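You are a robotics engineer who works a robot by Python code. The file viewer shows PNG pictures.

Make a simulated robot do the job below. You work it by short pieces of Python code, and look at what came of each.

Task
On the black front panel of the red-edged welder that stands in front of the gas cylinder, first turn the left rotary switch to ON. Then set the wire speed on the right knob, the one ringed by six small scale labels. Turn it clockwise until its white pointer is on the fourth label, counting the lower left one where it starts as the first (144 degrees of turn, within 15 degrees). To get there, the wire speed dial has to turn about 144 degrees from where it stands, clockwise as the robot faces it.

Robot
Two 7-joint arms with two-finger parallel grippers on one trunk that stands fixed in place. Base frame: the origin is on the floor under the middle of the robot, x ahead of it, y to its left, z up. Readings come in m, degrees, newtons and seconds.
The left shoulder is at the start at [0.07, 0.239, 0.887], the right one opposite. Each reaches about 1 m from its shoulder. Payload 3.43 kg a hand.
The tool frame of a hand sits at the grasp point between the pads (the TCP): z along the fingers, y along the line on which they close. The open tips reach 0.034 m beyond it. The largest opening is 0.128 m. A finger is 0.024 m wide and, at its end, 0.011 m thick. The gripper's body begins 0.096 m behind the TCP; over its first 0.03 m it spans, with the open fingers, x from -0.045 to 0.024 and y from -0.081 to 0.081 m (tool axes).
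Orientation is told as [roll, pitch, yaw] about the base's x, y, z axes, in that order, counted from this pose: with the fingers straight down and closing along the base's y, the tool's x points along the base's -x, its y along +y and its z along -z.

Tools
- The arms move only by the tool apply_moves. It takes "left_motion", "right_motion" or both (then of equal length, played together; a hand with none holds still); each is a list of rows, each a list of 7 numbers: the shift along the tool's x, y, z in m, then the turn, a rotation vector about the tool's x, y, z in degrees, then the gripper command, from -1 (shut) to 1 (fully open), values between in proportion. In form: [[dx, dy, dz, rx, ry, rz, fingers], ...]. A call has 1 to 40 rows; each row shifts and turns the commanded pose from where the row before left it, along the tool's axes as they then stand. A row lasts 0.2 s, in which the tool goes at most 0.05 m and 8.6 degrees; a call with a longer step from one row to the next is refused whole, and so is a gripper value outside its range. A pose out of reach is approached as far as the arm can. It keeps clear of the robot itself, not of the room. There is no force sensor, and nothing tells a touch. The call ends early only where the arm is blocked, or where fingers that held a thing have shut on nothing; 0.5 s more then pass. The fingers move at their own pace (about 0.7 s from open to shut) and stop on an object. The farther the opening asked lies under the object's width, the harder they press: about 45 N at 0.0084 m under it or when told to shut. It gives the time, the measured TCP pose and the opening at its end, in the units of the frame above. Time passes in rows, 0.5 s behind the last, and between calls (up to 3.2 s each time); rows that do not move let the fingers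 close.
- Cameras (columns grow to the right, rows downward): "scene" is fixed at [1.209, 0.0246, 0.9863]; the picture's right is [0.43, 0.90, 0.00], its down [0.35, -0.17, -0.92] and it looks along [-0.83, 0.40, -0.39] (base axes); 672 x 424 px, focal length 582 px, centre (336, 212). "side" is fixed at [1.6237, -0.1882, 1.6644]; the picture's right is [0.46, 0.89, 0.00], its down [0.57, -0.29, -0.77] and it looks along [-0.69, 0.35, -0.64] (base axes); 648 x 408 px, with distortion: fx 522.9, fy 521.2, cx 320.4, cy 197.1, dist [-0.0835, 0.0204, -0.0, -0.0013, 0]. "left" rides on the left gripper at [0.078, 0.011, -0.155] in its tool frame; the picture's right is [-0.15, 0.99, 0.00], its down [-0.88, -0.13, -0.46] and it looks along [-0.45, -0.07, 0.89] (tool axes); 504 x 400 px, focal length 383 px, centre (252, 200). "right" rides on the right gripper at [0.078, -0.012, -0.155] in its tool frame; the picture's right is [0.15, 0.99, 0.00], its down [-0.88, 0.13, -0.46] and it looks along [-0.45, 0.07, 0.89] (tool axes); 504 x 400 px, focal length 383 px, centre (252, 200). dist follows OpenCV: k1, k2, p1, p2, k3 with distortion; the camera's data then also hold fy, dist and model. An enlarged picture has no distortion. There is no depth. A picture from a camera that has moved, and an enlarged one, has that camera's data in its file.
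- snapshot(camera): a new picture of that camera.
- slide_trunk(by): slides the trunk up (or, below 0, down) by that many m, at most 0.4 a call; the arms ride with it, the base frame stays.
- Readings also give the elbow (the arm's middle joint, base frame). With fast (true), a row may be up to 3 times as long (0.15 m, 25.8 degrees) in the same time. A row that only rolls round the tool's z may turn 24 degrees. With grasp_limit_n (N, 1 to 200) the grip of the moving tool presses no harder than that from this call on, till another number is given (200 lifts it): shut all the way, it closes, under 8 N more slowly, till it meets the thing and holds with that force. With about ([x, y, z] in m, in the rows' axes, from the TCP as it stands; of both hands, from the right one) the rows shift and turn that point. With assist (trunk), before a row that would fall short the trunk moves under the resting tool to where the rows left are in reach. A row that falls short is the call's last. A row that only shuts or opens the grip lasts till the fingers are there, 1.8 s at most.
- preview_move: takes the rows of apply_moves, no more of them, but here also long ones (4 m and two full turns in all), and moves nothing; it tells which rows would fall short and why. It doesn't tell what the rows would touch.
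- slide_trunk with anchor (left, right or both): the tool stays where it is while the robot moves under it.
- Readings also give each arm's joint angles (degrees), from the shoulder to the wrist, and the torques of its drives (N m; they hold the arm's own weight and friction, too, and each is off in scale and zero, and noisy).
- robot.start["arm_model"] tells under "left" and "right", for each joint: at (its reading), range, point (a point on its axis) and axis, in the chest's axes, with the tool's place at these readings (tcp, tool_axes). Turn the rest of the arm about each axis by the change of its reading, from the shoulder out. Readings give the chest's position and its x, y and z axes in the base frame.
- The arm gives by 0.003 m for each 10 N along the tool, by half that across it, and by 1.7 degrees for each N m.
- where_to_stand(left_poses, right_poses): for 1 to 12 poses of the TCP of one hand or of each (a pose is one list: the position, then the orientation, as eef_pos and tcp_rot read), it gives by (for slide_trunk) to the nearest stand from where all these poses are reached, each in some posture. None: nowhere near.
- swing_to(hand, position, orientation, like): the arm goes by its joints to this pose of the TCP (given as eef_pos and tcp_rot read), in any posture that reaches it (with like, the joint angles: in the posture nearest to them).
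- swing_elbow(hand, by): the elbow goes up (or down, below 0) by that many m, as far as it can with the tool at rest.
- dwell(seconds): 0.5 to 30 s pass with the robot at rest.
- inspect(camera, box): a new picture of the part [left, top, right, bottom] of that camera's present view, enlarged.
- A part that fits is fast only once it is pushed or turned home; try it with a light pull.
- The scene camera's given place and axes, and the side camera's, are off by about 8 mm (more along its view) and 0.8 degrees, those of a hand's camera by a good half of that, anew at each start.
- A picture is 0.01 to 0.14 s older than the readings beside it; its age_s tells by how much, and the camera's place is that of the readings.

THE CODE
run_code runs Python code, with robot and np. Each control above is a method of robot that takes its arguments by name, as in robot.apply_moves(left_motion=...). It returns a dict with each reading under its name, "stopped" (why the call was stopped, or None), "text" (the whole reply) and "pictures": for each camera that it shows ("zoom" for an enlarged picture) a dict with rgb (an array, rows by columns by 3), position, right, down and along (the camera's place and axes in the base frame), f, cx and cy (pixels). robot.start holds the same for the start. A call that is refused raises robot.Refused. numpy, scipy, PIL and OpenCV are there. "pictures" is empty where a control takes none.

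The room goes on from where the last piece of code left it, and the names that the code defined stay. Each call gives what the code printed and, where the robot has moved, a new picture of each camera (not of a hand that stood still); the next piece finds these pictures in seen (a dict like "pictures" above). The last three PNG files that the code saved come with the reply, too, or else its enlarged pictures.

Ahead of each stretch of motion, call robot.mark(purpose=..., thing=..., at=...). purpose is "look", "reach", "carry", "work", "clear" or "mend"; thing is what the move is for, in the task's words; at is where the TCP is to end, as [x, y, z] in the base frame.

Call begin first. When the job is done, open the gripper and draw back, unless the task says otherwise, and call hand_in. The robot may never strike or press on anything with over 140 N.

Request:
begin()

```text
The code runs in /workdir/runs/start0.
time: 0.0
left_eef_pos: [0.4875, 0.5366, 0.7483]
left_tcp_rot: [-0.2, 0.1, 0.0]
left_opening: 0.1282
left_joint angles: [60.5, 74.5, -37.2, 105.9, 88.9, -115.2, 27.6]
left_joint torques: [13.45, 10.29, 7.41, -0.62, -0.09, 0.22, -0.12]
left_elbow: [0.1968, 0.6471, 0.8413]
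right_eef_pos: [0.5952, 0.091, 0.8393]
right_tcp_rot: [0.0, 0.2, 0.0]
right_opening: 0.1278
right_joint angles: [102.4, 1.5, -77.8, 76.1, -80.8, 104.8, -102.9]
right_joint torques: [27.51, 1.68, 6.28, -1.49, -0.05, 0.06, 0.28]
right_elbow: [0.4866, -0.2205, 0.9831]
trunk travel left (down, up): [-0.367, 0.573]
chest position: [0.0036, 0.0024, 0.8859]
chest axes: [[1.0, -0.0002, -0.0038], [0.0002, 1.0, -0.0023], [0.0038, 0.0023, 1.0]]
at 0 s; pictures: scene, right, left, side
```

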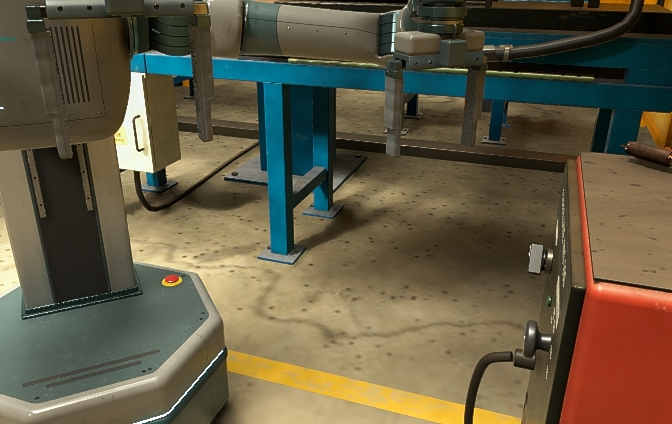

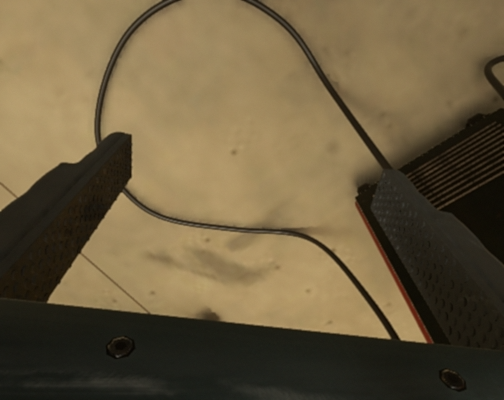

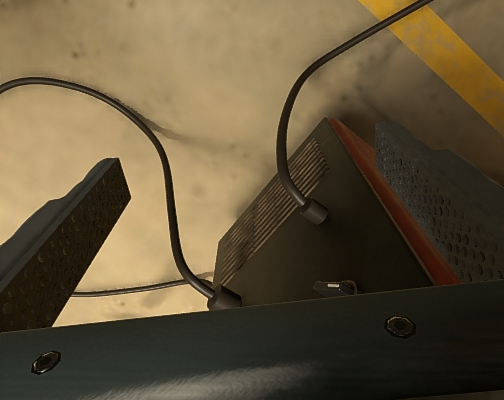

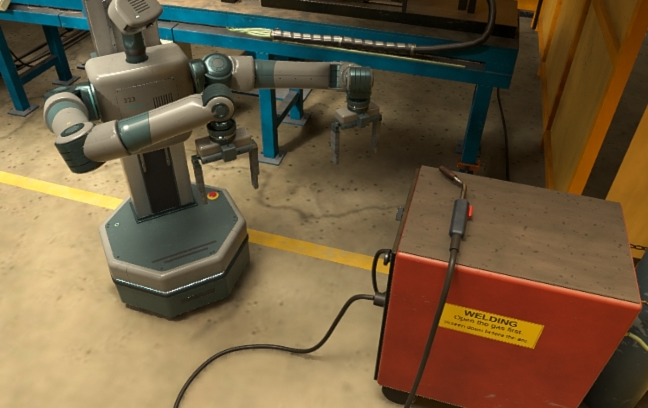

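```python
from PIL import Image
print(robot.start.keys())
print(robot.start['arm_model'])
for k,v in robot.start['pictures'].items():
    print(k, {a:b for a,b in v.items() if a!='rgb'})
z1=robot.inspect(camera='scene', box=[480,200,640,400])
z2=robot.inspect(camera='side', box=[350,150,450,330])
z3=robot.inspect(camera='left', box=[200,100,480,330])
for i,z in enumerate([z1,z2,z3]):
    p=z['pictures']['zoom']; print({a:b for a,b in p.items() if a!='rgb'}, p['rgb'].shape)
```

```text
dict_keys(['stopped', 'text', 'time', 'left_eef_pos', 'left_tcp_rot', 'left_opening', 'left_joint angles', 'left_joint torques', 'left_elbow', 'right_eef_pos', 'right_tcp_rot', 'right_opening', 'right_joint angles', 'right_joint torques', 'right_elbow', 'trunk travel left (down, up)', 'chest position', 'chest axes', 'pictures', 'arm_model'])
{'left': {'at': [60.48, 74.46, -37.15, 105.94, 88.88, -115.21, 27.62], 'range': [[-66.0, 170.0], [-23.0, 147.0], [-147.0, 147.0], [2.0, 144.0], [-164.0, 164.0], [-115.0, 115.0], [-172.0, 172.0]], 'point': [[0.0666, 0.1612, 0.001], [0.0666, 0.2374, 0.0012], [0.0966, 0.3612, -0.0154], [0.196, 0.6449, -0.0406], [0.2974, 0.6284, 0.0053], [0.4802, 0.532, 0.1036], [0.4806, 0.5322, 0.0486]], 'axis': [[0.0, -1.0, -0.0023], [0.4893, -0.002, 0.8721], [-0.2336, -0.9638, 0.1288], [0.3742, -0.2114, -0.9029], [-0.7988, 0.4212, -0.4296], [-0.4637, -0.886, -0.0063], [-0.0065, -0.0038, 1.0]], 'slides': [False, False, False, False, False, False, False], 'tcp': [0.4817, 0.5328, -0.1324], 'tool_axes': [[-1.0, 0.0001, -0.0065], [0.0001, 1.0, 0.0038], [0.0065, 0.0038, -1.0]]}, 'right': {'at': [102.41, 1.54, -77.77, 76.07, -80.77, 104.84, -102.94], 'range': [[-66.0, 170.0], [-23.0, 147.0], [-147.0, 147.0], [2.0, 144.0], [-164.0, 164.0], [-115.0, 115.0], [-172.0, 172.0]], 'point':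 [[0.0666, -0.1654, 0.0002], [0.0666, -0.2415, 0.0001], [0.192, -0.245, 0.0281], [0.4838, -0.2214, 0.1007], [0.538, -0.1286, 0.134], [0.5872, 0.0868, 0.1937], [0.5876, 0.087, 0.1388]], 'axis': [[0.0, -1.0, -0.0023], [0.2186, 0.0023, -0.9758], [0.9755, -0.0274, 0.2185], [-0.2192, -0.214, 0.9519], [0.2149, 0.9411, 0.261], [-0.9746, 0.2241, -0.0056], [0.0066, 0.0037, -1.0]], 'slides': [False, False, False, False, False, False, False], 'tcp': [0.5888, 0.0877, -0.0422], 'tool_axes': [[-1.0, 0.0002, -0.0066], [0.0002, 1.0, 0.0037], [0.0066, 0.0037, -1.0]]}}
scene {'position': array([1.209 , 0.0246, 0.9863]), 'right': array([0.4348, 0.9005, 0.    ]), 'down': array([ 0.3508, -0.1694, -0.921 ]), 'along': array([-0.8294,  0.4005, -0.3895]), 'f': 582.5, 'cx': 336.0, 'cy': 212.0, 'age_s': 0.113}
right {'position': array([0.5169, 0.0803, 0.9951]), 'right': array([-0.1453,  0.9894, -0.001 ]), 'down': array([0.8813, 0.1299, 0.4546]), 'along': array([ 0.4498,  0.0652, -0.8908]), 'f': 383.4, 'cx': 252.0, 'cy': 200.0, 'age_s': 0.09}
left {'position': array([0.4098, 0.5491, 0.9046]), 'right': array([ 0.1458,  0.9893, -0.002 ]), 'down': array([ 0.8808, -0.1289,  0.4556]), 'along': array([ 0.4504, -0.0681, -0.8902]), 'f': 383.4, 'cx': 252.0, 'cy': 200.0, 'age_s': 0.09}
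side {'position': array([ 1.6237, -0.1882,  1.6644]), 'right': array([0.4568, 0.8896, 0.    ]), 'down': array([ 0.5666, -0.291 , -0.7709]), 'along': array([-0.6858,  0.3522, -0.6369]), 'f': 522.9, 'cx': 320.4, 'cy': 197.1, 'fy': 521.2, 'dist': array([-0.0835,  0.0204, -0.    , -0.0013,  0.    ]), 'model': 'radial', 'age_s': 0.114}
{'position': array([1.209 , 0.0246, 0.9863]), 'right': array([0.4348, 0.9005, 0.    ]), 'down': array([ 0.3508, -0.1694, -0.921 ]), 'along': array([-0.8294,  0.4005, -0.3895]), 'f': 1234.8, 'cx': -40.3, 'cy': 25.4, 'age_s': 0.113} (424, 672, 3)
{'position': array([ 1.6237, -0.1882,  1.6644]), 'right': array([0.4568, 0.8896, 0.    ]), 'down': array([ 0.5666, -0.291 , -0.7709]), 'along': array([-0.6858,  0.3522, -0.6369]), 'f': 1177.1, 'cx': 142.9, 'cy': 107.0, 'age_s': 0.114} (411, 648, 3)
{'position': array([0.4098, 0.5491, 0.9046]), 'right': array([ 0.1458,  0.9893, -0.002 ]), 'down': array([ 0.8808, -0.1289,  0.4556]), 'along': array([ 0.4504, -0.0681, -0.8902]), 'f': 666.7, 'cx': 99.0, 'cy': 173.9, 'age_s': 0.09} (400, 504, 3)
at 0 s; pictures: 002_zoom.png, 003_zoom.png, 004_zoom.png
```

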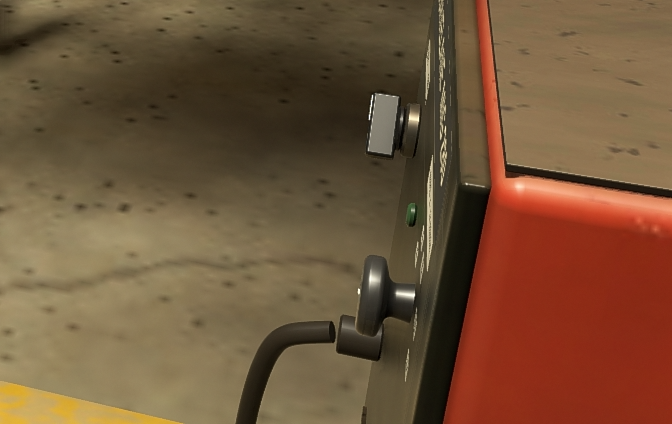

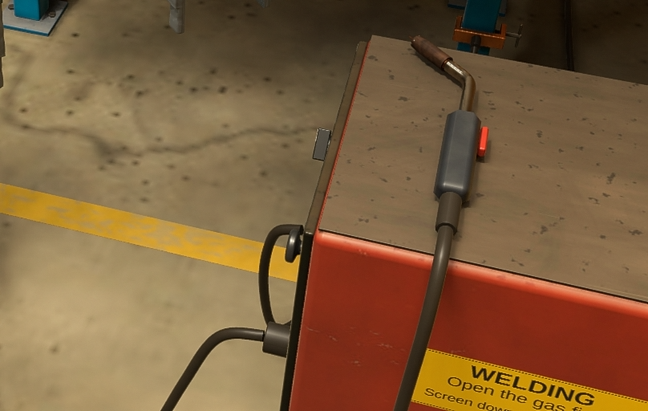

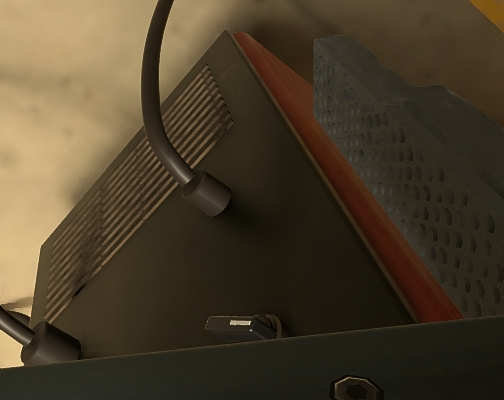

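```python
Z={}
def zoom(name,cam,box):
    p=robot.inspect(camera=cam, box=box)['pictures']['zoom']; Z[name]=p
    Image.fromarray(p['rgb']).save(name+'.png')
    print(name,{a:b for a,b in p.items() if a in('f','cx','cy')}, p['rgb'].shape)
    return p
Z['s1']=z1['pictures']['zoom'];Z['d1']=z2['pictures']['zoom'];Z['l1']=z3['pictures']['zoom']
zoom('s2','scene',[505,225,590,290])
zoom('s3','scene',[495,305,590,375])
zoom('d2','side',[360,195,440,275])
```

```text
s2 {'f': 3799.5, 'cx': -1043.6, 'cy': -84.8} (424, 672, 3)
s3 {'f': 3528.1, 'cx': -914.8, 'cy': -563.3} (424, 672, 3)
d2 {'f': 2657.1, 'cx': -82.9, 'cy': 10.5} (411, 648, 3)
at 0 s; pictures: s2.png, s3.png, d2.png
```

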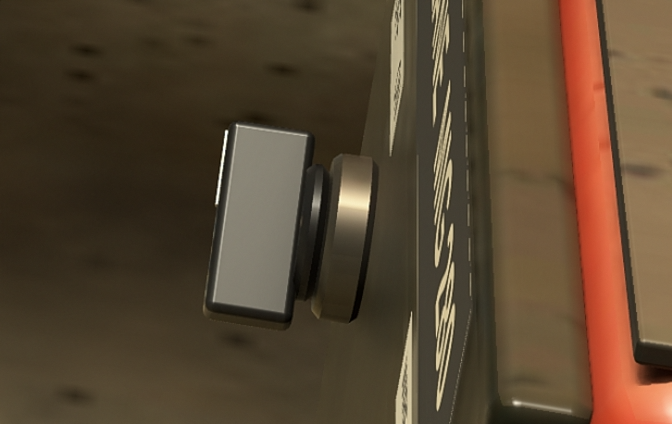

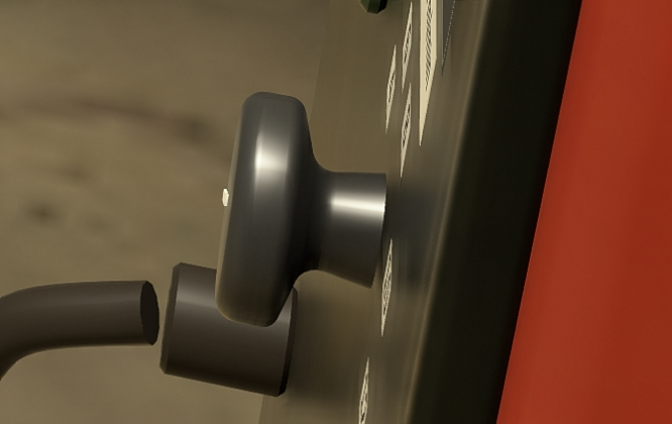

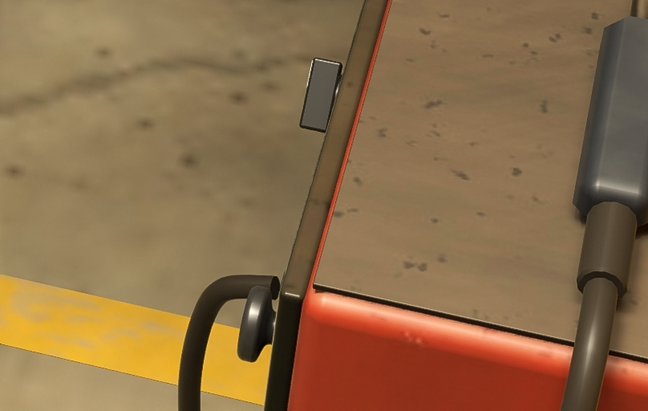

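```python
def ray(p,u,v):
    d=np.array(p['along'])+(u-p['cx'])/p['f']*np.array(p['right'])+(v-p['cy'])/p.get('fy',p['f'])*np.array(p['down'])
    return np.array(p['position']), d/np.linalg.norm(d)
def tri(*obs):
    A=np.zeros((3,3));b=np.zeros(3);R=[ray(*o) for o in obs]
    for o,d in R:
        M=np.eye(3)-np.outer(d,d);A+=M;b+=M@o
    x=np.linalg.solve(A,b)
    return x.round(4),[round(float(np.linalg.norm(np.cross(x-o,d))),4) for o,d in R]
def proj(p,X):
    d=np.array(X)-p['position'];z=d@p['along']
    return np.array([p['cx']+p['f']*(d@p['right'])/z,p['cy']+p.get('fy',p['f'])*(d@p['down'])/z])
def onz(p,u,v,z):
    o,d=ray(p,u,v);return o+d*(z-o[2])/d[2]
print('switch',tri((Z['s2'],258,222),(Z['d2'],320,95)))
print('switch3',tri((Z['s2'],222,170),(Z['d2'],310,72),(Z['l1'],241,322)))
print('knob',tri((Z['s3'],262,208),(Z['d2'],254,323)))
print('panel near top corner',tri((Z['s1'],462,185),(Z['d2'],282,295)))
print('red corner',tri((Z['s1'],506,166),(Z['d2'],315,286)))
print('plug1',tri((Z['s3'],168,318),(Z['l1'],192,184)))
S=robot.start['pictures']
print('far corner',tri((S['scene'],580,153),(Z['d1'],372,36)))
for z in (0.65,0.7,0.72,0.75):
    a=onz(Z['d1'],372,36,z);b=onz(Z['d1'],319,229,z);c=onz(Z['d1'],647,301,z)
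    print(z,a,b,c,np.degrees(np.arctan2(*(a-b)[1::-1])),np.degrees(np.arctan2(*(c-b)[1::-1])))
    a=onz(S['scene'],580,153,z);b=onz(Z['s1'],506,166,z);c=onz(Z['s1'],671,184,z)
    print(z,a,b,c,np.degrees(np.arctan2(*(a-b)[1::-1])),np.degrees(np.arctan2(*(c-b)[1::-1])))
```

```text
switch (array([0.6936, 0.5634, 0.6269]), [0.0079, 0.0079])
switch3 (array([0.658 , 0.5873, 0.6139]), [0.0081, 0.0113, 0.0038])
knob (array([0.8336, 0.4255, 0.6298]), [0.0071, 0.0071])
panel near top corner (array([0.9124, 0.3792, 0.745 ]), [0.0065, 0.0065])
red corner (array([0.9227, 0.3895, 0.756 ]), [0.0061, 0.0061])
plug1 (array([0.668 , 0.5866, 0.4356]), [0.0018, 0.0018])
far corner (array([0.6602, 0.6511, 0.7539]), [0.0086, 0.0086])
0.65 [0.53942683 0.74457913 0.65      ] [0.8329891  0.45588778 0.65      ] [1.09683004 0.72165036 0.65      ] 135.47930498212253 45.20789320816388
0.65 [0.4337976  0.92702989 0.65      ] [0.80282167 0.55493831 0.65      ] [0.8554256  0.61897226 0.65      ] 134.7628510591163 50.59687262571493
0.7 [0.59287089 0.69860224 0.7       ] [0.87196342 0.42414055 0.7       ] [1.12279958 0.67680363 0.7       ] 135.47930498212256 45.20789320816387
0.7 [0.5490522  0.79285952 0.7       ] [0.86321095 0.47608932 0.7       ] [0.9079939  0.53060291 0.7       ] 134.7628510591163 50.596872625714944
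0.72 [0.61424852 0.68021148 0.72      ] [0.88755314 0.41144166 0.72      ] [1.1331874  0.65886494 0.72      ] 135.47930498212258 45.20789320816388
0.72 [0.59515404 0.73919138 0.72      ] [0.88736667 0.44454972 0.72      ] [0.92902122 0.49525517 0.72      ] 134.7628510591163 50.59687262571494
0.75 [0.64631496 0.65262535 0.75      ] [0.91093773 0.39239332 0.75      ] [1.14876912 0.63195691 0.75      ] 135.47930498212256 45.20789320816387
0.75 [0.66430679 0.65868916 0.75      ] [0.92360024 0.39724033 0.75      ] [0.96056221 0.44223356 0.75      ] 134.7628510591163 50.59687262571493
at 0 s; pictures: none, as the robot has not moved
```

```python
zoom('l2','left',[295,255,379,320])
zoom('s4','scene',[520,150,620,330])
zoom('r1','right',[340,80,504,300])
```

```text
l2 {'f': 2300.3, 'cx': -258.0, 'cy': -325.0} (400, 504, 3)
s4 {'f': 1372.0, 'cx': -119.5, 'cy': 146.0} (424, 672, 3)
r1 {'f': 697.1, 'cx': 45.8, 'cy': 218.2} (400, 504, 3)
at 0 s; pictures: l2.png, s4.png, r1.png
```

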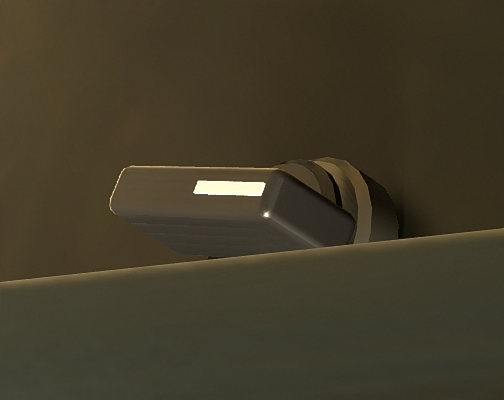

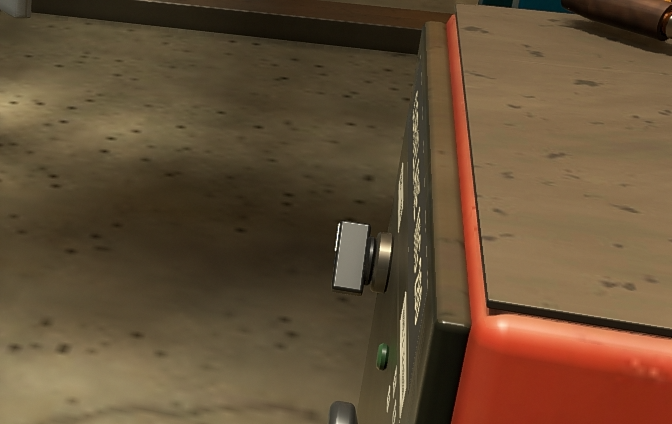

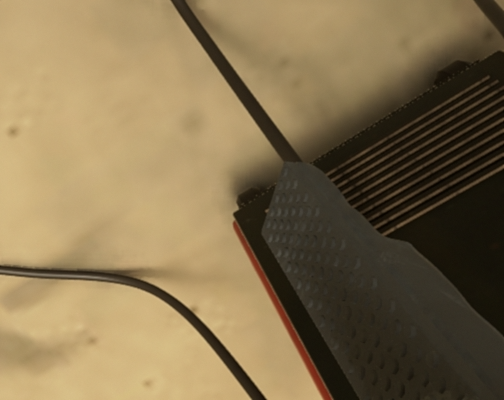

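```python
from scipy.spatial.transform import Rotation as Rot, Slerp
np.set_printoptions(precision=4,suppress=True)
R0=np.diag([-1.,1,-1])
def rpy2R(r): return Rot.from_euler('xyz',r,degrees=True).as_matrix()@R0
def R2rpy(R): return Rot.from_matrix(R@R0).as_euler('xyz',degrees=True)
def frame(yaw):
    y=np.radians(yaw); n=np.array([np.cos(y),np.sin(y),0]); r=np.array([np.sin(y),-np.cos(y),0]); return n,r,np.array([0,0,1.])
N,RT,UP=frame(45.3)
def onplane(p,u,v,P0,n=None):
    n=N if n is None else n
    o,d=ray(p,u,v);return o+d*((np.array(P0)-o)@n)/(d@n)
c,_=tri((Z['s2'],218,204),(Z['l2'],195,188)); print(c,_)
c2,_=tri((Z['s2'],218,204),(Z['l2'],195,188),(Z['d2'],306,93)); print(c2,_)
for uv in [(264,190),(195,188),(117,189),(125,167),(280,168),(267,215),(110,210)]:
    q=onplane(Z['l2'],*uv,c)-c; print(uv,round(q@RT,4),round(q@UP,4))
a=onplane(Z['l2'],280,168,c)-onplane(Z['l2'],125,167,c); print(np.degrees(np.arctan2(a@RT,a@UP)))
a=onplane(Z['l2'],264,190,c)-onplane(Z['l2'],195,188,c); print(np.degrees(np.arctan2(a@RT,a@UP)))
# panel heading from the left camera: bottom edge
a=onz(Z['l1'],226,30,0.05)-onz(Z['l1'],41,247,0.05); print('edge',np.degrees(np.arctan2(a[1],a[0])),np.linalg.norm(a))
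def toolR(clock,n=None,r=None):
    # tool z into the panel; tool x (camera side) at 'clock' degrees clockwise from up
    n=N if n is None else n; r=RT if r is None else r
    a=np.radians(clock); x=np.cos(a)*UP+np.sin(a)*r
    return np.column_stack([x,np.cross(n,x),n])
def rows_from(p,R,poses):
    rows=[]
    for (q,Q,g) in poses:
        d=R.T@(q-p); rv=Rot.from_matrix(R.T@Q).as_rotvec(degrees=True)
        rows.append([*map(float,d),*map(float,rv),float(g)]); p,R=q,Q
    return rows
def line(p,R,q,Q,g0,g1,n,ease=True):
    s=Slerp([0,1],Rot.from_matrix([R,Q])); out=[]
    for i in range(1,n+1):
        t=i/n
        if ease: t=t*t*(3-2*t)
        out.append((p+(q-p)*t,s(t).as_matrix(),g0+(g1-g0)*t))
    return out
p0=np.array(robot.start['left_eef_pos']);Rs=rpy2R(robot.start['left_tcp_rot'])
SW=c2.copy()
for clock in (-45,135):
    q=SW-0.09*N;Q=toolR(clock)
    print(clock,np.degrees(Rot.from_matrix(Rs.T@Q).magnitude()),R2rpy(Q))
    ps=line(p0,Rs,q,Q,1,0,24,False)+line(q,Q,SW,Q,0,0,3,False)+line(SW,Q,SW,toolR(clock+90),0,0,6,False)
    r=robot.preview_move(left_motion=rows_from(p0,Rs,ps)); print(r['text'])
```

```text
[0.6664 0.5878 0.6072] [0.0022, 0.0022]
[0.6639 0.5817 0.607 ] [0.0082, 0.0043, 0.012]
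(264, 190) -0.0112 0.0093
(195, 188) 0.0018 -0.0038
(117, 189) 0.0182 -0.0195
(125, 167) 0.0154 -0.0226
(280, 168) -0.0154 0.008
(267, 215) -0.0104 0.0145
(110, 210) 0.0208 -0.0164
-45.122209689554886
-44.7845145971542
edge 134.5501013695242 0.419928948217857
-45 119.99033325021112 [ 90.   45.  -44.7]
every row is in reach
135 120.25536889340036 [-90.  -45.  135.3]
every row is in reach
at 0 s; pictures: scene, side
```

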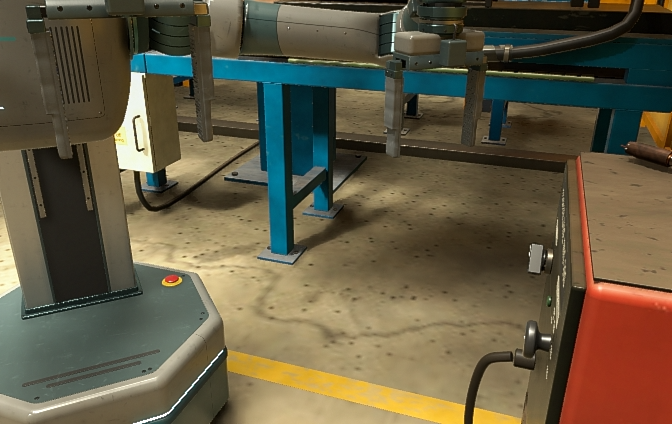

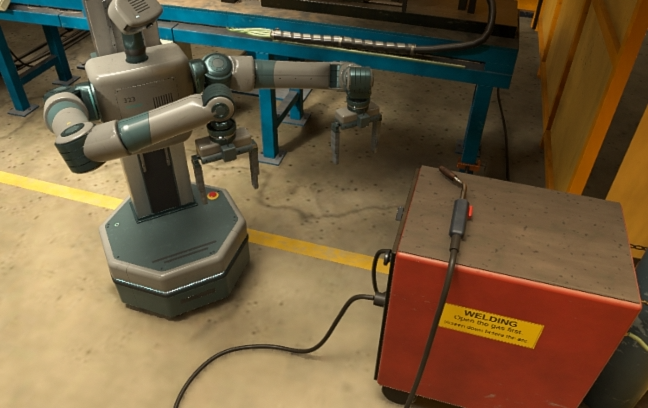

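```python
AM=robot.start['arm_model']['left']
def fk(q,st=None):
    st=st or robot.start
    C=np.array(st['chest axes']).T; c0=np.array(st['chest position'])
    R=np.eye(3);t=np.zeros(3);pts=[];axs=[]
    for i in range(7):
        a=np.array(AM['axis'][i]);a/=np.linalg.norm(a);p=np.array(AM['point'][i])
        pts.append(C@(R@p+t)+c0);axs.append(C@R@a)
        Ri=Rot.from_rotvec(a*np.radians(q[i]-AM['at'][i])).as_matrix()
        t=t+R@(p-Ri@p);R=R@Ri
    return C@(R@np.array(AM['tcp'])+t)+c0, C@R@np.array(AM['tool_axes']).T,pts,axs
def track(q,poses):
    q=np.array(q,float);out=[]
    for (P,Q,g) in poses:
        for it in range(20):
            p,R,pts,axs=fk(q)
            e=np.r_[P-p,Rot.from_matrix(Q@R.T).as_rotvec()]
            J=np.array([np.r_[np.cross(a,p-o),a] for o,a in zip(pts,axs)]).T
            q+=np.degrees(J.T@np.linalg.solve(J@J.T+1e-4*np.eye(6),e))*0.7
        out.append((q.copy(),fk(q)[2][3]))
    return out
N,RT,UP=frame(45)
KN=np.array([0.822,0.432,0.615])
for clock,kc in ((-45,-72),(-45,45),(135,225),(135,108)):
    q=SW-0.09*N;Q=toolR(clock);Q2=toolR(clock+90)
    segs=[line(p0,Rs,q,Q,1,0,14,False),line(q,Q,SW,Q,0,0,2,False),line(SW,Q,SW,Q2,0,0,4,False),line(SW,Q2,SW-.06*N,Q2,0,0,2,False),
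      line(SW-.06*N,Q2,KN-.06*N,toolR(kc),0,0,7,False),line(KN-.06*N,toolR(kc),KN,toolR(kc),0,0,2,False),line(KN,toolR(kc),KN,toolR(kc+150),0,0,7,False)]
    qq=robot.start['left_joint angles'];print(clock,kc)
    for s in segs:
        o=track(qq,s);qq=o[-1][0];print('  ',qq.round(0),o[-1][1])
    print(robot.preview_move(left_motion=rows_from(p0,Rs,sum(segs,[])))['text'])
```

```text
-45 -72
   [  58.   62.  -98.  115.  -24. -105.  -20.] [0.2658 0.6012 0.761 ]
   [ 61.  62. -96. 102. -21. -91. -17.] [0.2703 0.6027 0.7731]
   [  76.   60. -117.  102.  -15.  -93.  -99.] [0.3003 0.5954 0.8143]
   [  75.   60. -118.  111.  -16. -103. -100.] [0.2988 0.5951 0.8081]
   [ 58.  35. -82.  86. -24. -97.  -6.] [0.3869 0.4604 0.6976]
   [ 60.  35. -81.  76. -22. -87.  -4.] [0.3939 0.4586 0.7076]
   [  82.   31. -123.   76.    3.  -91. -131.] [0.4458 0.4367 0.8177]
every row is in reach
-45 45
   [  58.   62.  -98.  115.  -24. -105.  -20.] [0.2658 0.6012 0.761 ]
   [ 61.  62. -96. 102. -21. -91. -17.] [0.2703 0.6027 0.7731]
   [  76.   60. -117.  102.  -15.  -93.  -99.] [0.3003 0.5954 0.8143]
   [  75.   60. -118.  111.  -16. -103. -100.] [0.2988 0.5951 0.8081]
   [  76.   34. -111.   86.   -5. -101. -106.] [0.4292 0.4519 0.7826]
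   [  76.   34. -110.   76.   -5.  -91. -105.] [0.4301 0.4515 0.7851]
   [  94.   19. -153.   76.   25.  -86. -228.] [0.4811 0.3652 0.8873]
left hand would fall short: row 36, 37, 38 (row 36: joint 3, 7 at its end (1 is at the shoulder); short by 0.002 m and 17.0 degrees; another posture of the arm reaches the last pose; with assist the robot looks for a place from which the rows are in reach)
135 225
   [ 25.  57. -53. 115. -37. -94. 141.] [0.195  0.5846 0.6625]
   [ 30.  57. -51. 102. -33. -81. 144.] [0.2136 0.586  0.6762]
   [ 44.  61. -72. 102. -27. -86.  63.] [0.2401 0.6001 0.7255]
   [ 42.  61. -73. 111. -29. -96.  62.] [0.2316 0.6009 0.7185]
   [ 54.  34. -73.  86. -29. -94.  52.] [0.3745 0.4556 0.6731]
   [ 56.  34. -73.  76. -27. -85.  55.] [0.3836 0.4541 0.6853]
   [  78.   33. -114.   76.   -3.  -91.  -73.] [0.4345 0.4481 0.7941]
every row is in reach
135 108
   [ 25.  57. -53. 115. -37. -94. 141.] [0.195  0.5846 0.6625]
   [ 30.  57. -51. 102. -33. -81. 144.] [0.2136 0.586  0.6762]
   [ 44.  61. -72. 102. -27. -86.  63.] [0.2401 0.6001 0.7255]
   [ 42.  61. -73. 111. -29. -96.  62.] [0.2316 0.6009 0.7185]
   [ 39.  27. -47.  86. -44. -84. 155.] [0.3354 0.4156 0.5976]
   [ 43.  28. -47.  76. -42. -76. 158.] [0.3534 0.418  0.6169]
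   [ 62.  35. -85.  76. -20. -88.  28.] [0.3985 0.4598 0.7178]
every row is in reach
at 0 s; pictures: scene, side
```

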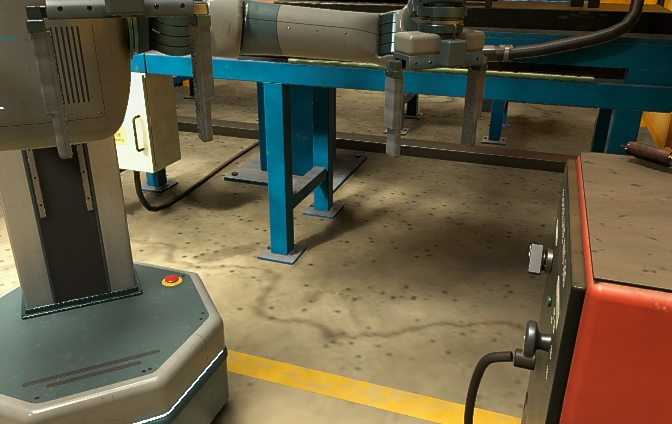

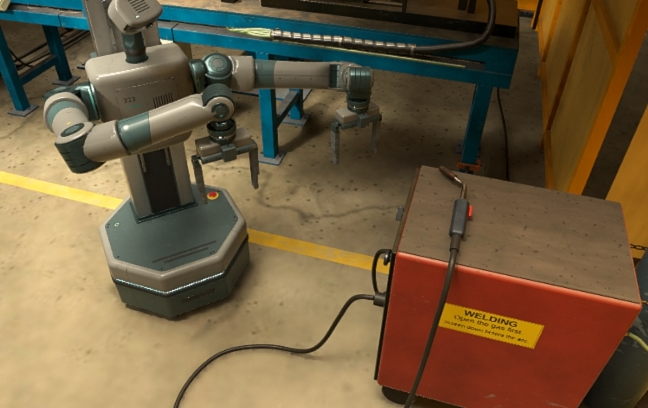

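```python
def G(w): return 2*w/0.128-1
SW=np.array([0.665,0.586,0.607])
def show(r):
    for k in ('stopped','time','left_eef_pos','left_tcp_rot','left_opening','left_joint angles','left_joint torques','left_elbow','chest position'): print(k,r.get(k))
    R=rpy2R(r['left_tcp_rot']); print('clock',np.degrees(np.arctan2(R[:,0]@RT,R[:,0]@UP))%360,'z',R[:,2])
cur=[p0,Rs,1.0]
def go(poses,**kw):
    global cur,last
    rows=rows_from(cur[0],cur[1],poses)
    last=robot.apply_moves(left_motion=rows,**kw); cur=list(poses[-1]); show(last); return last
q=SW-0.085*N;Q=toolR(135)
robot.mark(purpose='reach',thing='left rotary switch',at=[float(x) for x in SW-0.019*N])
r=go(line(p0,Rs,q,Q,1,G(0.05),22))
print(q)
```

```text
stopped None
time 6.0
left_eef_pos [0.6038, 0.5251, 0.6061]
left_tcp_rot [-90.1, -45.2, 134.8]
left_opening 0.05
left_joint angles [27.6, 58.8, -56.6, 114.7, -35.2, -94.2, 143.5]
left_joint torques [13.52, 13.01, 6.88, 2.64, -1.28, 0.06, -0.18]
left_elbow [0.2008, 0.5917, 0.6788]
chest position [0.0039, 0.0028, 0.8873]
clock 135.2001745290227 z [0.7104 0.7038 0.0012]
[0.6049 0.5259 0.607 ]
at 6 s; pictures: scene, left, side
```

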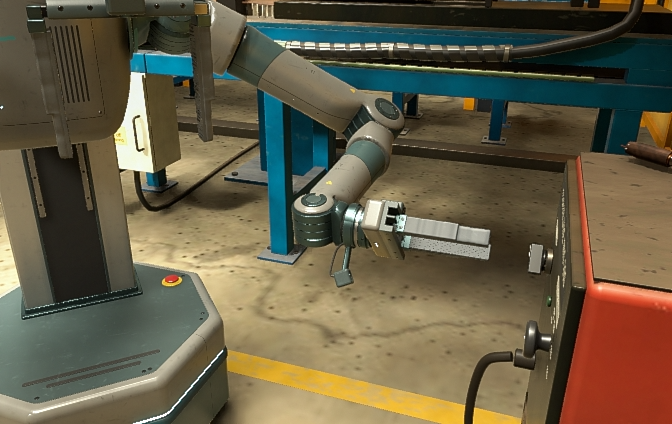

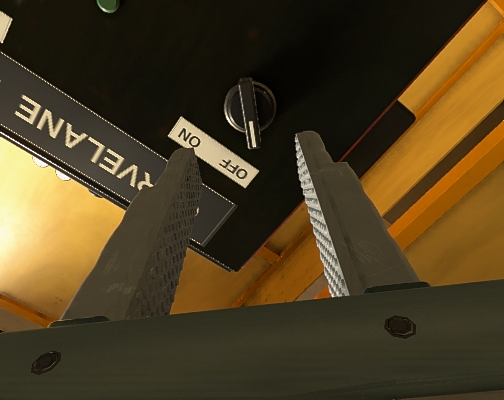

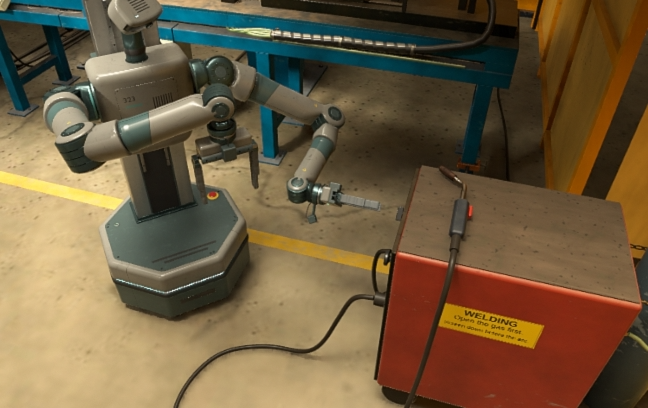

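```python
stA=last; LA=seen['left']
zoom('l3','left',[160,50,340,200])
zoom('s5','scene',[450,205,575,290])
zoom('d3','side',[330,175,438,243])
print(Z['l3']['position'],Z['l3']['right'],Z['l3']['down'],Z['l3']['along'])
```

```text
l3 {'f': 1022.3, 'cx': 257.3, 'cy': 400.0} (400, 504, 3)
s5 {'f': 2905.5, 'cx': -544.4, 'cy': 34.9} (424, 672, 3)
d3 {'f': 3116.4, 'cx': -57.1, 'cy': 133.7} (411, 648, 3)
[0.5256 0.3836 0.5441] [-0.5673  0.5727 -0.5918] [-0.6953  0.0521  0.7169] [0.4414 0.8181 0.3686]
at 6 s; pictures: l3.png, s5.png, d3.png
```

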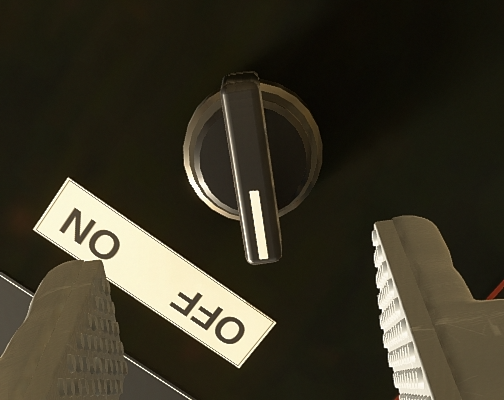

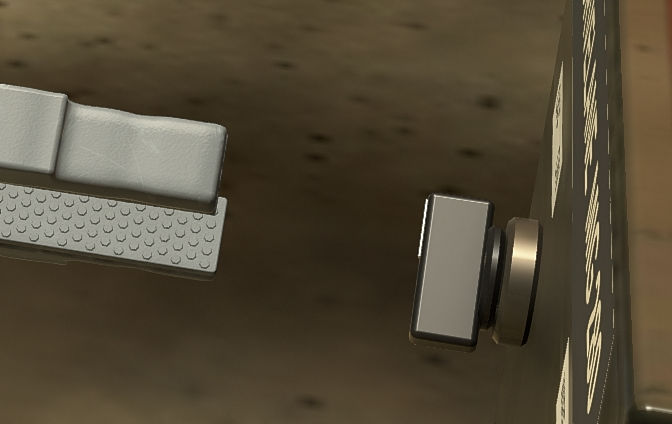

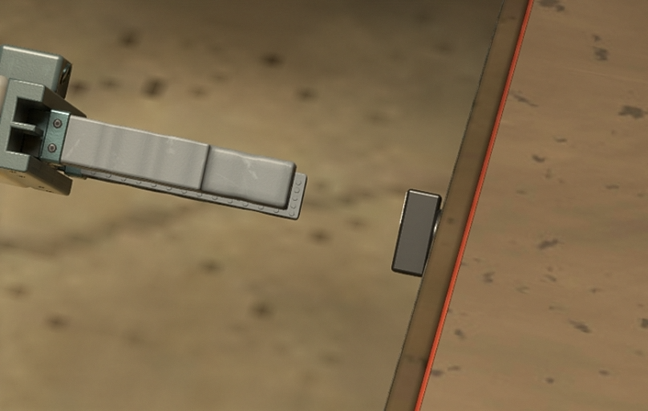

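```python
zoom('l4','left',[200,72,300,152])
zoom('l5','left',[170,110,330,180])
zoom('s6','scene',[470,222,560,290])
```

```text
l4 {'f': 1916.9, 'cx': 262.0, 'cy': 640.0} (400, 504, 3)
l5 {'f': 1207.6, 'cx': 258.3, 'cy': 373.2} (400, 504, 3)
s6 {'f': 3631.8, 'cx': -780.1, 'cy': -62.4} (424, 672, 3)
at 6 s; pictures: l4.png, l5.png, s6.png
```

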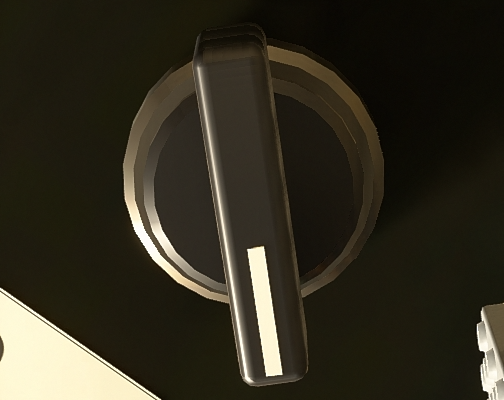

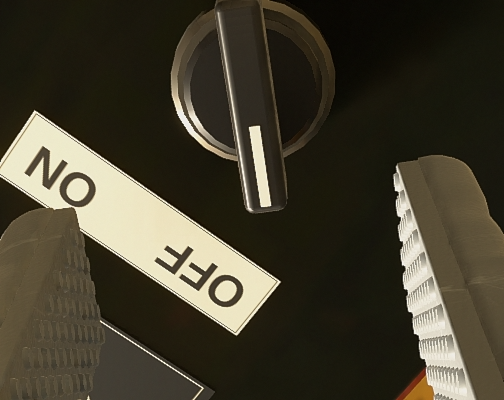

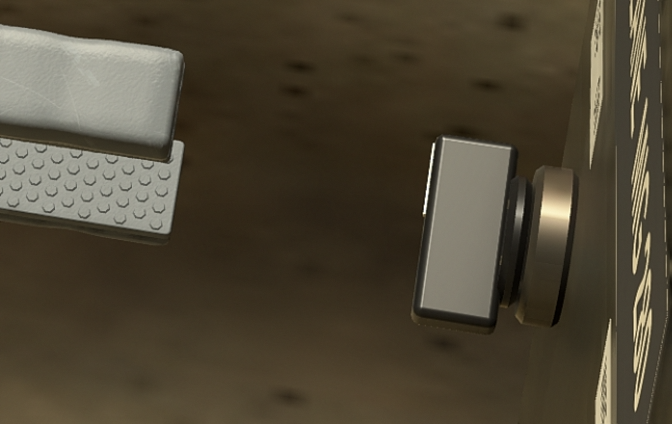

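```python
from scipy.optimize import least_squares
def adj(p,d):
    B=np.column_stack([p['right'],p['down'],p['along']]); B2=B@Rot.from_rotvec(np.radians(d[3:])).as_matrix()
    q=dict(p); q['position']=np.array(p['position'])+B@d[:3]; q['right'],q['down'],q['along']=B2.T; return q
def pose(st): return np.array(st['left_eef_pos']),rpy2R(st['left_tcp_rot'])
pA,RA=pose(stA)
names=['Cx','Cy','Cz','yaw','ang','s0','s1','w','pad','tip','dc','hl','ht','dw']
x0=np.r_[np.zeros(18),SW,45,-45,0.004,0.02,0.011,0.001,0.034,0.03,0.022,0.005,0.02]
def cams(x): return {'s':x[:6],'d':x[6:12],'l':x[12:18]}
def res(x,verbose=False):
    D=cams(x);C=x[18:21];yaw,ang,s0,s1,w,pad,tip,dc,hl,ht,dw=x[21:32]
    n,r,u=frame(yaw);e=np.cos(np.radians(ang))*u+np.sin(np.radians(ang))*r; t=np.cross(n,e)
    out=[]
    def ob(im,X,uv,s=1.5):
        d=(proj(adj(Z[im],D[im[0]]),X)-uv); out.extend(d/s)
        if verbose: print(im,uv,d.round(1))
    ob('l4',C+s0*e,(255.5,247.5));ob('l2',C+s0*e,(195,187.5),8);ob('s2',C+s0*e,(217.5,204))
    ob('l4',C+s1*e,(273.5,375.5));ob('l2',C+s1*e,(264,190),8);ob('s2',C+s1*e,(226,131))
    ob('l4',C+dc*n,(253.5,172));ob('s2',C+dc*n,(345,238))
    ob('l4',C+hl*e,(275,386),3);ob('l4',C-hl*e,(229,52),4)
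    ob('s2',C+dw/2*n,(259,226));ob('d3',C+dw/2*n,(416.5,233))
    ob('s2',C,(216,222),2)
    F=lambda a,b:pA+RA@np.array([a*w,b*(0.025+pad),tip])
    ob('s6',F(-1,1),(184,141),2);ob('s6',F(1,1),(171,234),2);ob('s6',F(1,-1),(169,161),2)
    ob('l5',F(1,1),(397,163),2);ob('l5',F(1,-1),(75,208),2)
    ob('d3',F(-1,1),(307,174));ob('d3',F(1,1),(298,219))
    for k,(sp,sr) in {'s':(.008,.8),'d':(.008,.8),'l':(.003,.4)}.items():
        out.extend(D[k][:3]/sp);out.extend(D[k][3:]/sr)
    out+= [(yaw-45)/0.5,(w-.0115)/.001,(pad-.001)/.001,(tip-.034)/.0005,(ht-.005)/.001]
    return np.array(out)
sol=least_squares(res,x0,x_scale='jac');x=sol.x;res(x,True)
cov=np.linalg.inv(sol.jac.T@sol.jac)
print(cams(x));print(dict(zip(names,x[18:].round(4))));print(np.sqrt(np.diag(cov))[18:])
print('in tool',RA.T@(x[18:21]-pA))
```

```text
l4 (255.5, 247.5) [0.1 0.5]
l2 (195, 187.5) [-2.7 -2.2]
s2 (217.5, 204) [-0.4  0.8]
l4 (273.5, 375.5) [-0.  -0.4]
l2 (264, 190) [-7.9 -1.4]
s2 (226, 131) [ 1.  -0.8]
l4 (253.5, 172) [0.4 0.8]
s2 (345, 238) [0.2 0.7]
l4 (275, 386) [-0.3 -2.5]
l4 (229, 52) [-1.5 -3.7]
s2 (259, 226) [-0.3 -0.2]
d3 (416.5, 233) [0.7 0.8]
s2 (216, 222) [-0.8 -2.7]
s6 (184, 141) [0.8 0.1]
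s6 (171, 234) [-1.   0.5]
s6 (169, 161) [0.  1.1]
l5 (397, 163) [ 0.2 -0.6]
l5 (75, 208) [0.4 1.4]
d3 (307, 174) [-0.2  0.2]
d3 (298, 219) [-0.4 -0.9]
{'s': array([-0.0019,  0.0035, -0.0023, -0.3136, -0.0222, -0.0353]), 'd': array([ 0.0023,  0.0014, -0.0018, -0.157 ,  0.531 ,  0.3558]), 'l': array([ 0.0026,  0.0016,  0.0044,  0.0614, -0.2064,  0.0707])}
{'Cx': np.float64(0.6713), 'Cy': np.float64(0.585), 'Cz': np.float64(0.5983), 'yaw': np.float64(44.9007), 'ang': np.float64(-43.925), 's0': np.float64(0.0033), 's1': np.float64(0.0206), 'w': np.float64(0.0119), 'pad': np.float64(0.0012), 'tip': np.float64(0.0342), 'dc': np.float64(0.0267), 'hl': np.float64(0.0218), 'ht': np.float64(0.005), 'dw': np.float64(0.018)}
[0.0005 0.0006 0.0004 0.3994 0.6143 0.0002 0.0003 0.0003 0.0003 0.0005
 0.0004 0.0004 0.001  0.0007]
in tool [0.0091 0.002  0.0901]
at 6 s; pictures: none, as the robot has not moved
```

```python
CAL=cams(x); SW=x[18:21].copy()
q=SW-0.019*N;Q=toolR(135)
robot.mark(purpose='reach',thing='left rotary switch',at=[float(v) for v in q])
r=go(line(cur[0],cur[1],q,Q,cur[2],G(0.03),6)); print(q)
stB=r
zoom('l6','left',[170,90,330,230])
zoom('s7','scene',[490,222,580,290])
zoom('d4','side',[345,180,453,248])
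```

```text
stopped None
time 7.5
left_eef_pos [0.6567, 0.5709, 0.6]
left_tcp_rot [-90.2, -45.2, 135.0]
left_opening 0.031
left_joint angles [31.6, 58.0, -55.9, 103.3, -32.7, -84.5, 146.1]
left_joint torques [15.18, 13.69, 7.45, 2.32, -1.13, 0.12, -0.11]
left_elbow [0.2177, 0.5894, 0.6843]
chest position [0.0031, 0.0013, 0.8862]
clock 135.20000000000002 z [0.7089 0.7054 0.0025]
[0.6579 0.5715 0.5983]
l6 {'f': 1095.4, 'cx': 257.7, 'cy': 314.3} (400, 504, 3)
s7 {'f': 3631.8, 'cx': -904.8, 'cy': -62.4} (424, 672, 3)
d4 {'f': 3109.0, 'cx': -146.5, 'cy': 103.6} (411, 648, 3)
at 8 s; pictures: scene, left, side, l6.png, s7.png, d4.png
```

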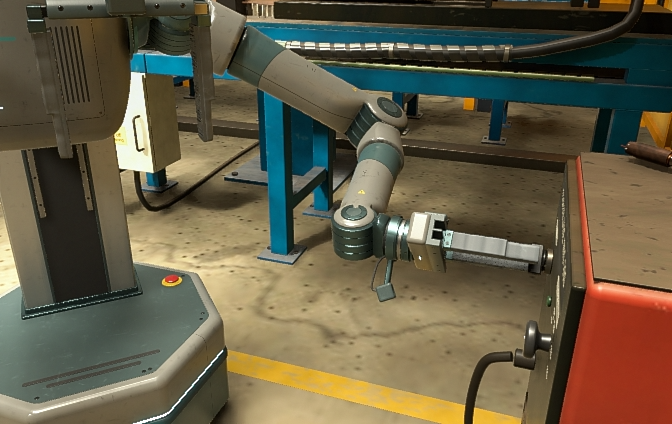

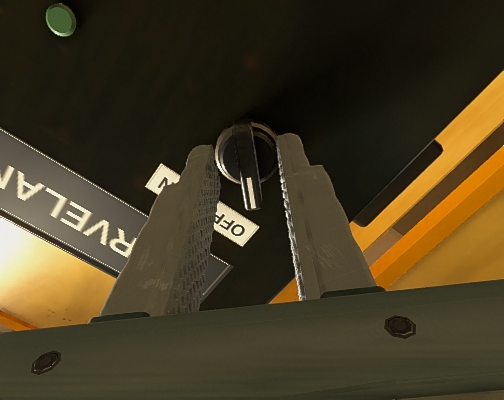

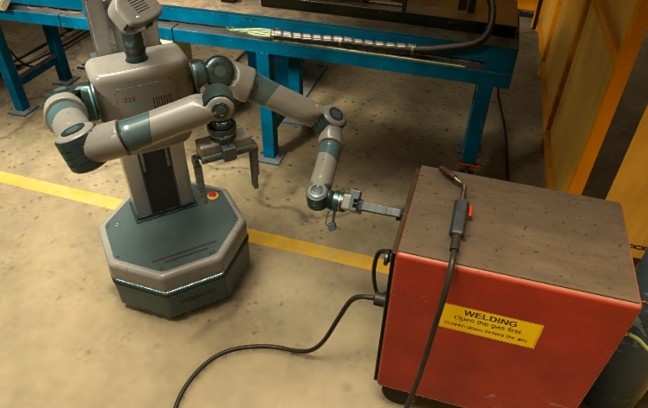

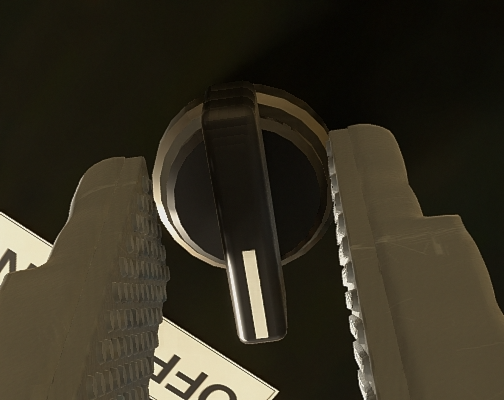

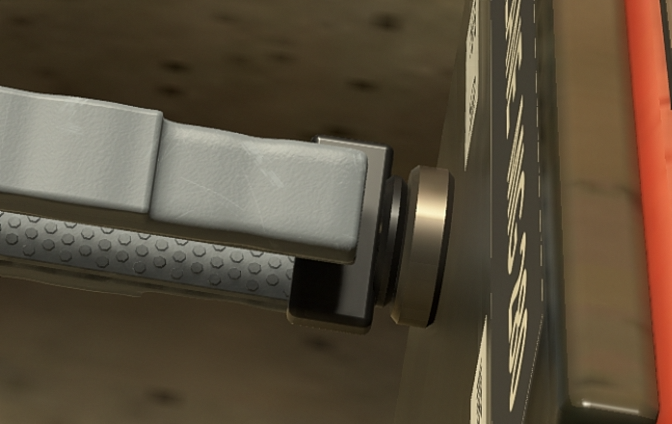

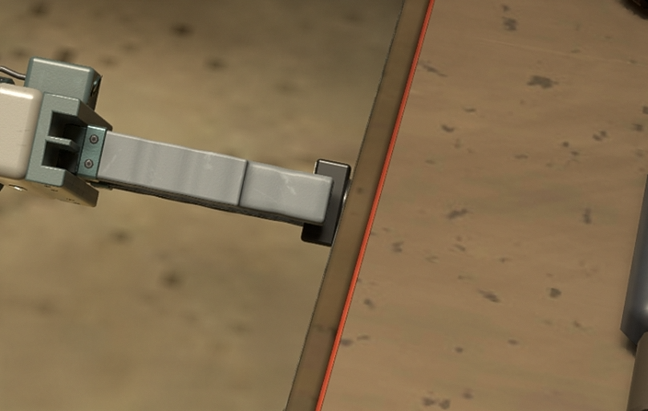

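```python
pB,RB=pose(stB)
L=adj(Z['l6'],CAL['l']);Sc=adj(Z['s7'],CAL['s']);Dd=adj(Z['d4'],CAL['d'])
e=np.cos(np.radians(-44))*UP+np.sin(np.radians(-44))*RT
print(proj(L,SW+0.0033*e),proj(L,SW+0.0206*e),proj(L,SW+0.0267*N))
F=lambda a,b,o=0.031:pB+RB@np.array([a*0.0119,b*(o/2+0.0012),0.0342])
print(proj(L,F(1,1)),proj(L,F(1,-1)))
print(proj(Sc,F(1,-1)),proj(Sc,F(1,1)),proj(Dd,F(1,-1)),proj(Dd,F(-1,-1)))
print(RB.T@(SW-pB))
print(RB.T@(onplane(L,243.5,176,SW+0.0267*N)-pB), RB.T@(onplane(L,250,251,SW)-0.0033*e-pB))
```

```text
[250.1165 252.2959] [263.5742 339.4636] [249.1853 180.9161]
[326.5463 138.285 ] [142.1186 165.208 ]
[363.2964 257.629 ] [352.4032 302.1887] [329.9022 222.5989] [339.1723 177.0491]
[0.0014 0.001  0.0203]
[0.0026 0.0001 0.047 ] [0.0017 0.001  0.0203]
at 8 s; pictures: none, as the robot has not moved
```

```python
q=SW-0.018*N+np.array([0,0,-0.0008]);Q=toolR(135)
robot.mark(purpose='work',thing='left rotary switch',at=[float(v) for v in q])
r=go([(q,Q,G(0.02)),(q,Q,-1)],grasp_limit_n=22)
print(r['text'])
if 0.005<r['left_opening']<0.014:
    r=go(line(q,Q,q,toolR(225),-1,-1,10))
stC=r
zoom('l7','left',[150,70,350,250])
zoom('s8','scene',[490,222,590,320])
```

```text
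stopped None
time 8.9
left_eef_pos [0.6571, 0.5703, 0.5983]
left_tcp_rot [-89.8, -45.0, 134.9]
left_opening 0.0092
left_joint angles [31.6, 57.9, -55.8, 103.0, -32.6, -84.1, 146.2]
left_joint torques [13.75, 14.63, 7.3, 1.54, -0.91, -0.05, -0.21]
left_elbow [0.2161, 0.59, 0.6831]
chest position [0.0031, 0.0011, 0.8863]
clock 135.00004363325345 z [ 0.7066  0.7076 -0.0025]
time: 8.9
left_eef_pos: [0.6571, 0.5703, 0.5983]
left_tcp_rot: [-89.8, -45.0, 134.9]
left_opening: 0.0092
left_joint angles: [31.6, 57.9, -55.8, 103.0, -32.6, -84.1, 146.2]
left_joint torques: [13.75, 14.63, 7.3, 1.54, -0.91, -0.05, -0.21]
left_elbow: [0.2161, 0.59, 0.6831]
right_eef_pos: [0.5952, 0.0912, 0.8395]
right_tcp_rot: [0.0, 0.2, 0.0]
right_opening: 0.1278
right_joint angles: [102.4, 1.4, -77.8, 75.9, -80.7, 104.9, -102.9]
right_joint torques: [27.52, 1.38, 6.08, -1.55, -0.06, 0.04, 0.26]
right_elbow: [0.4887, -0.217, 0.9862]
left joints allow a turn about the tool's z of: [360.0, -130.0]
trunk travel left (down, up): [-0.367, 0.573]
chest position: [0.0031, 0.0011, 0.8863]
chest axes: [[1.0, -0.0001, -0.0039], [0.0001, 1.0, -0.0018], [0.0039, 0.0018, 1.0]]
stopped None
time 11.3
left_eef_pos [0.6567, 0.5726, 0.5988]
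left_tcp_rot [90.1, -45.0, -45.0]
left_opening 0.0092
left_joint angles [45.8, 61.2, -76.4, 103.0, -27.3, -89.2, 64.9]
left_joint torques [17.3, 8.22, 7.76, 1.75, -1.74, 1.31, -0.41]
left_elbow [0.2436, 0.6007, 0.7275]
chest position [0.0033, 0.0016, 0.8866]
clock 224.99999999999997 z [0.7062 0.708  0.0012]
l7 {'f': 852.0, 'cx': 256.4, 'cy': 288.9} (400, 504, 3)
s8 {'f': 2520.1, 'cx': -546.6, 'cy': -43.3} (424, 672, 3)
at 11 s; pictures: scene, left, side, l7.png, s8.png
```

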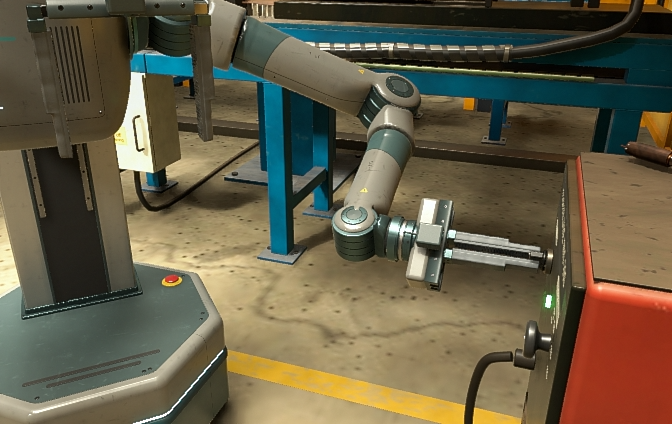

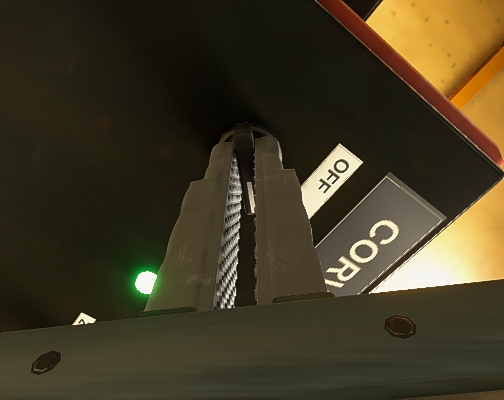

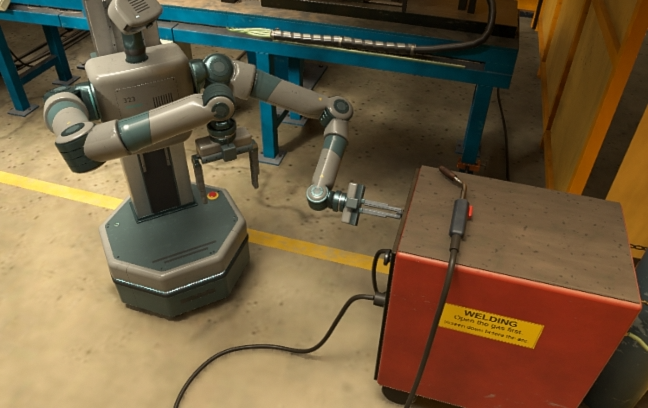

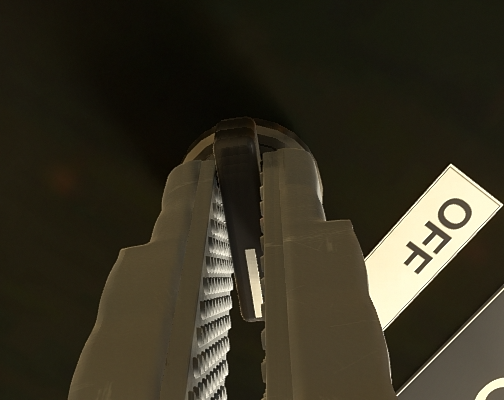

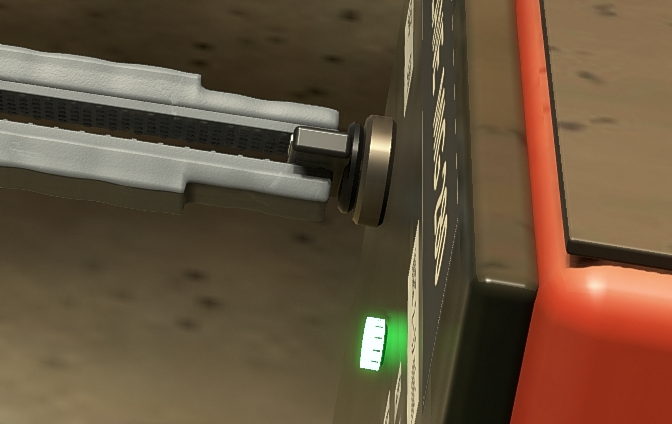

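```python
S3=adj(Z['s3'],CAL['s']);D2=adj(Z['d2'],CAL['d'])
k,_=tri((S3,262,208),(D2,254,323));print(k,_,(k-SW)@RT,(k-SW)@N)
k2=onz(S3,262,208,SW[2]);print(k2,(k2-SW)@RT,(k2-SW)@N, onz(D2,254,323,SW[2]))
for uv in [(228,205),(262,208),(300,213),(379,230),(268,92),(257,325)]:
    a=onplane(S3,*uv,k,S3['along'])-SW; print(uv,round(a@N,4),round(a@RT,4),round(a@UP,4))
print('dia',233/S3['f']*((k-S3['position'])@S3['along']))
print(stC['text'])
```

```text
[0.8162 0.4525 0.5965] [0.001, 0.001] 0.19611463200182697 0.008780639510857464
[0.8193 0.4504 0.5983] 0.1997434297985129 0.009510160073498645 [0.8166 0.4512 0.5983]
(228, 205) 0.0037 0.1979 -0.0019
(262, 208) 0.0097 0.1961 -0.0024
(300, 213) 0.0164 0.1941 -0.0033
(379, 230) 0.0306 0.1905 -0.0062
(268, 92) 0.0079 0.1877 0.0173
(257, 325) 0.0116 0.2044 -0.0223
dia 0.043056802655269504
time: 11.3
left_eef_pos: [0.6567, 0.5726, 0.5988]
left_tcp_rot: [90.1, -45.0, -45.0]
left_opening: 0.0092
left_joint angles: [45.8, 61.2, -76.4, 103.0, -27.3, -89.2, 64.9]
left_joint torques: [17.3, 8.22, 7.76, 1.75, -1.74, 1.31, -0.41]
left_elbow: [0.2436, 0.6007, 0.7275]
right_eef_pos: [0.5948, 0.0915, 0.8397]
right_tcp_rot: [0.0, 0.2, 0.0]
right_opening: 0.1278
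right_joint angles: [102.4, 1.4, -77.8, 75.9, -80.7, 104.9, -103.0]
right_joint torques: [26.99, 1.53, 6.23, -1.63, -0.07, 0.03, 0.24]
right_elbow: [0.4887, -0.217, 0.9862]
left joints allow a turn about the tool's z of: [270.0, -220.0]
trunk travel left (down, up): [-0.367, 0.573]
chest position: [0.0033, 0.0016, 0.8866]
chest axes: [[1.0, 0.0003, -0.0033], [-0.0004, 1.0, -0.0021], [0.0033, 0.0021, 1.0]]
at 11 s; pictures: none, as the robot has not moved
```

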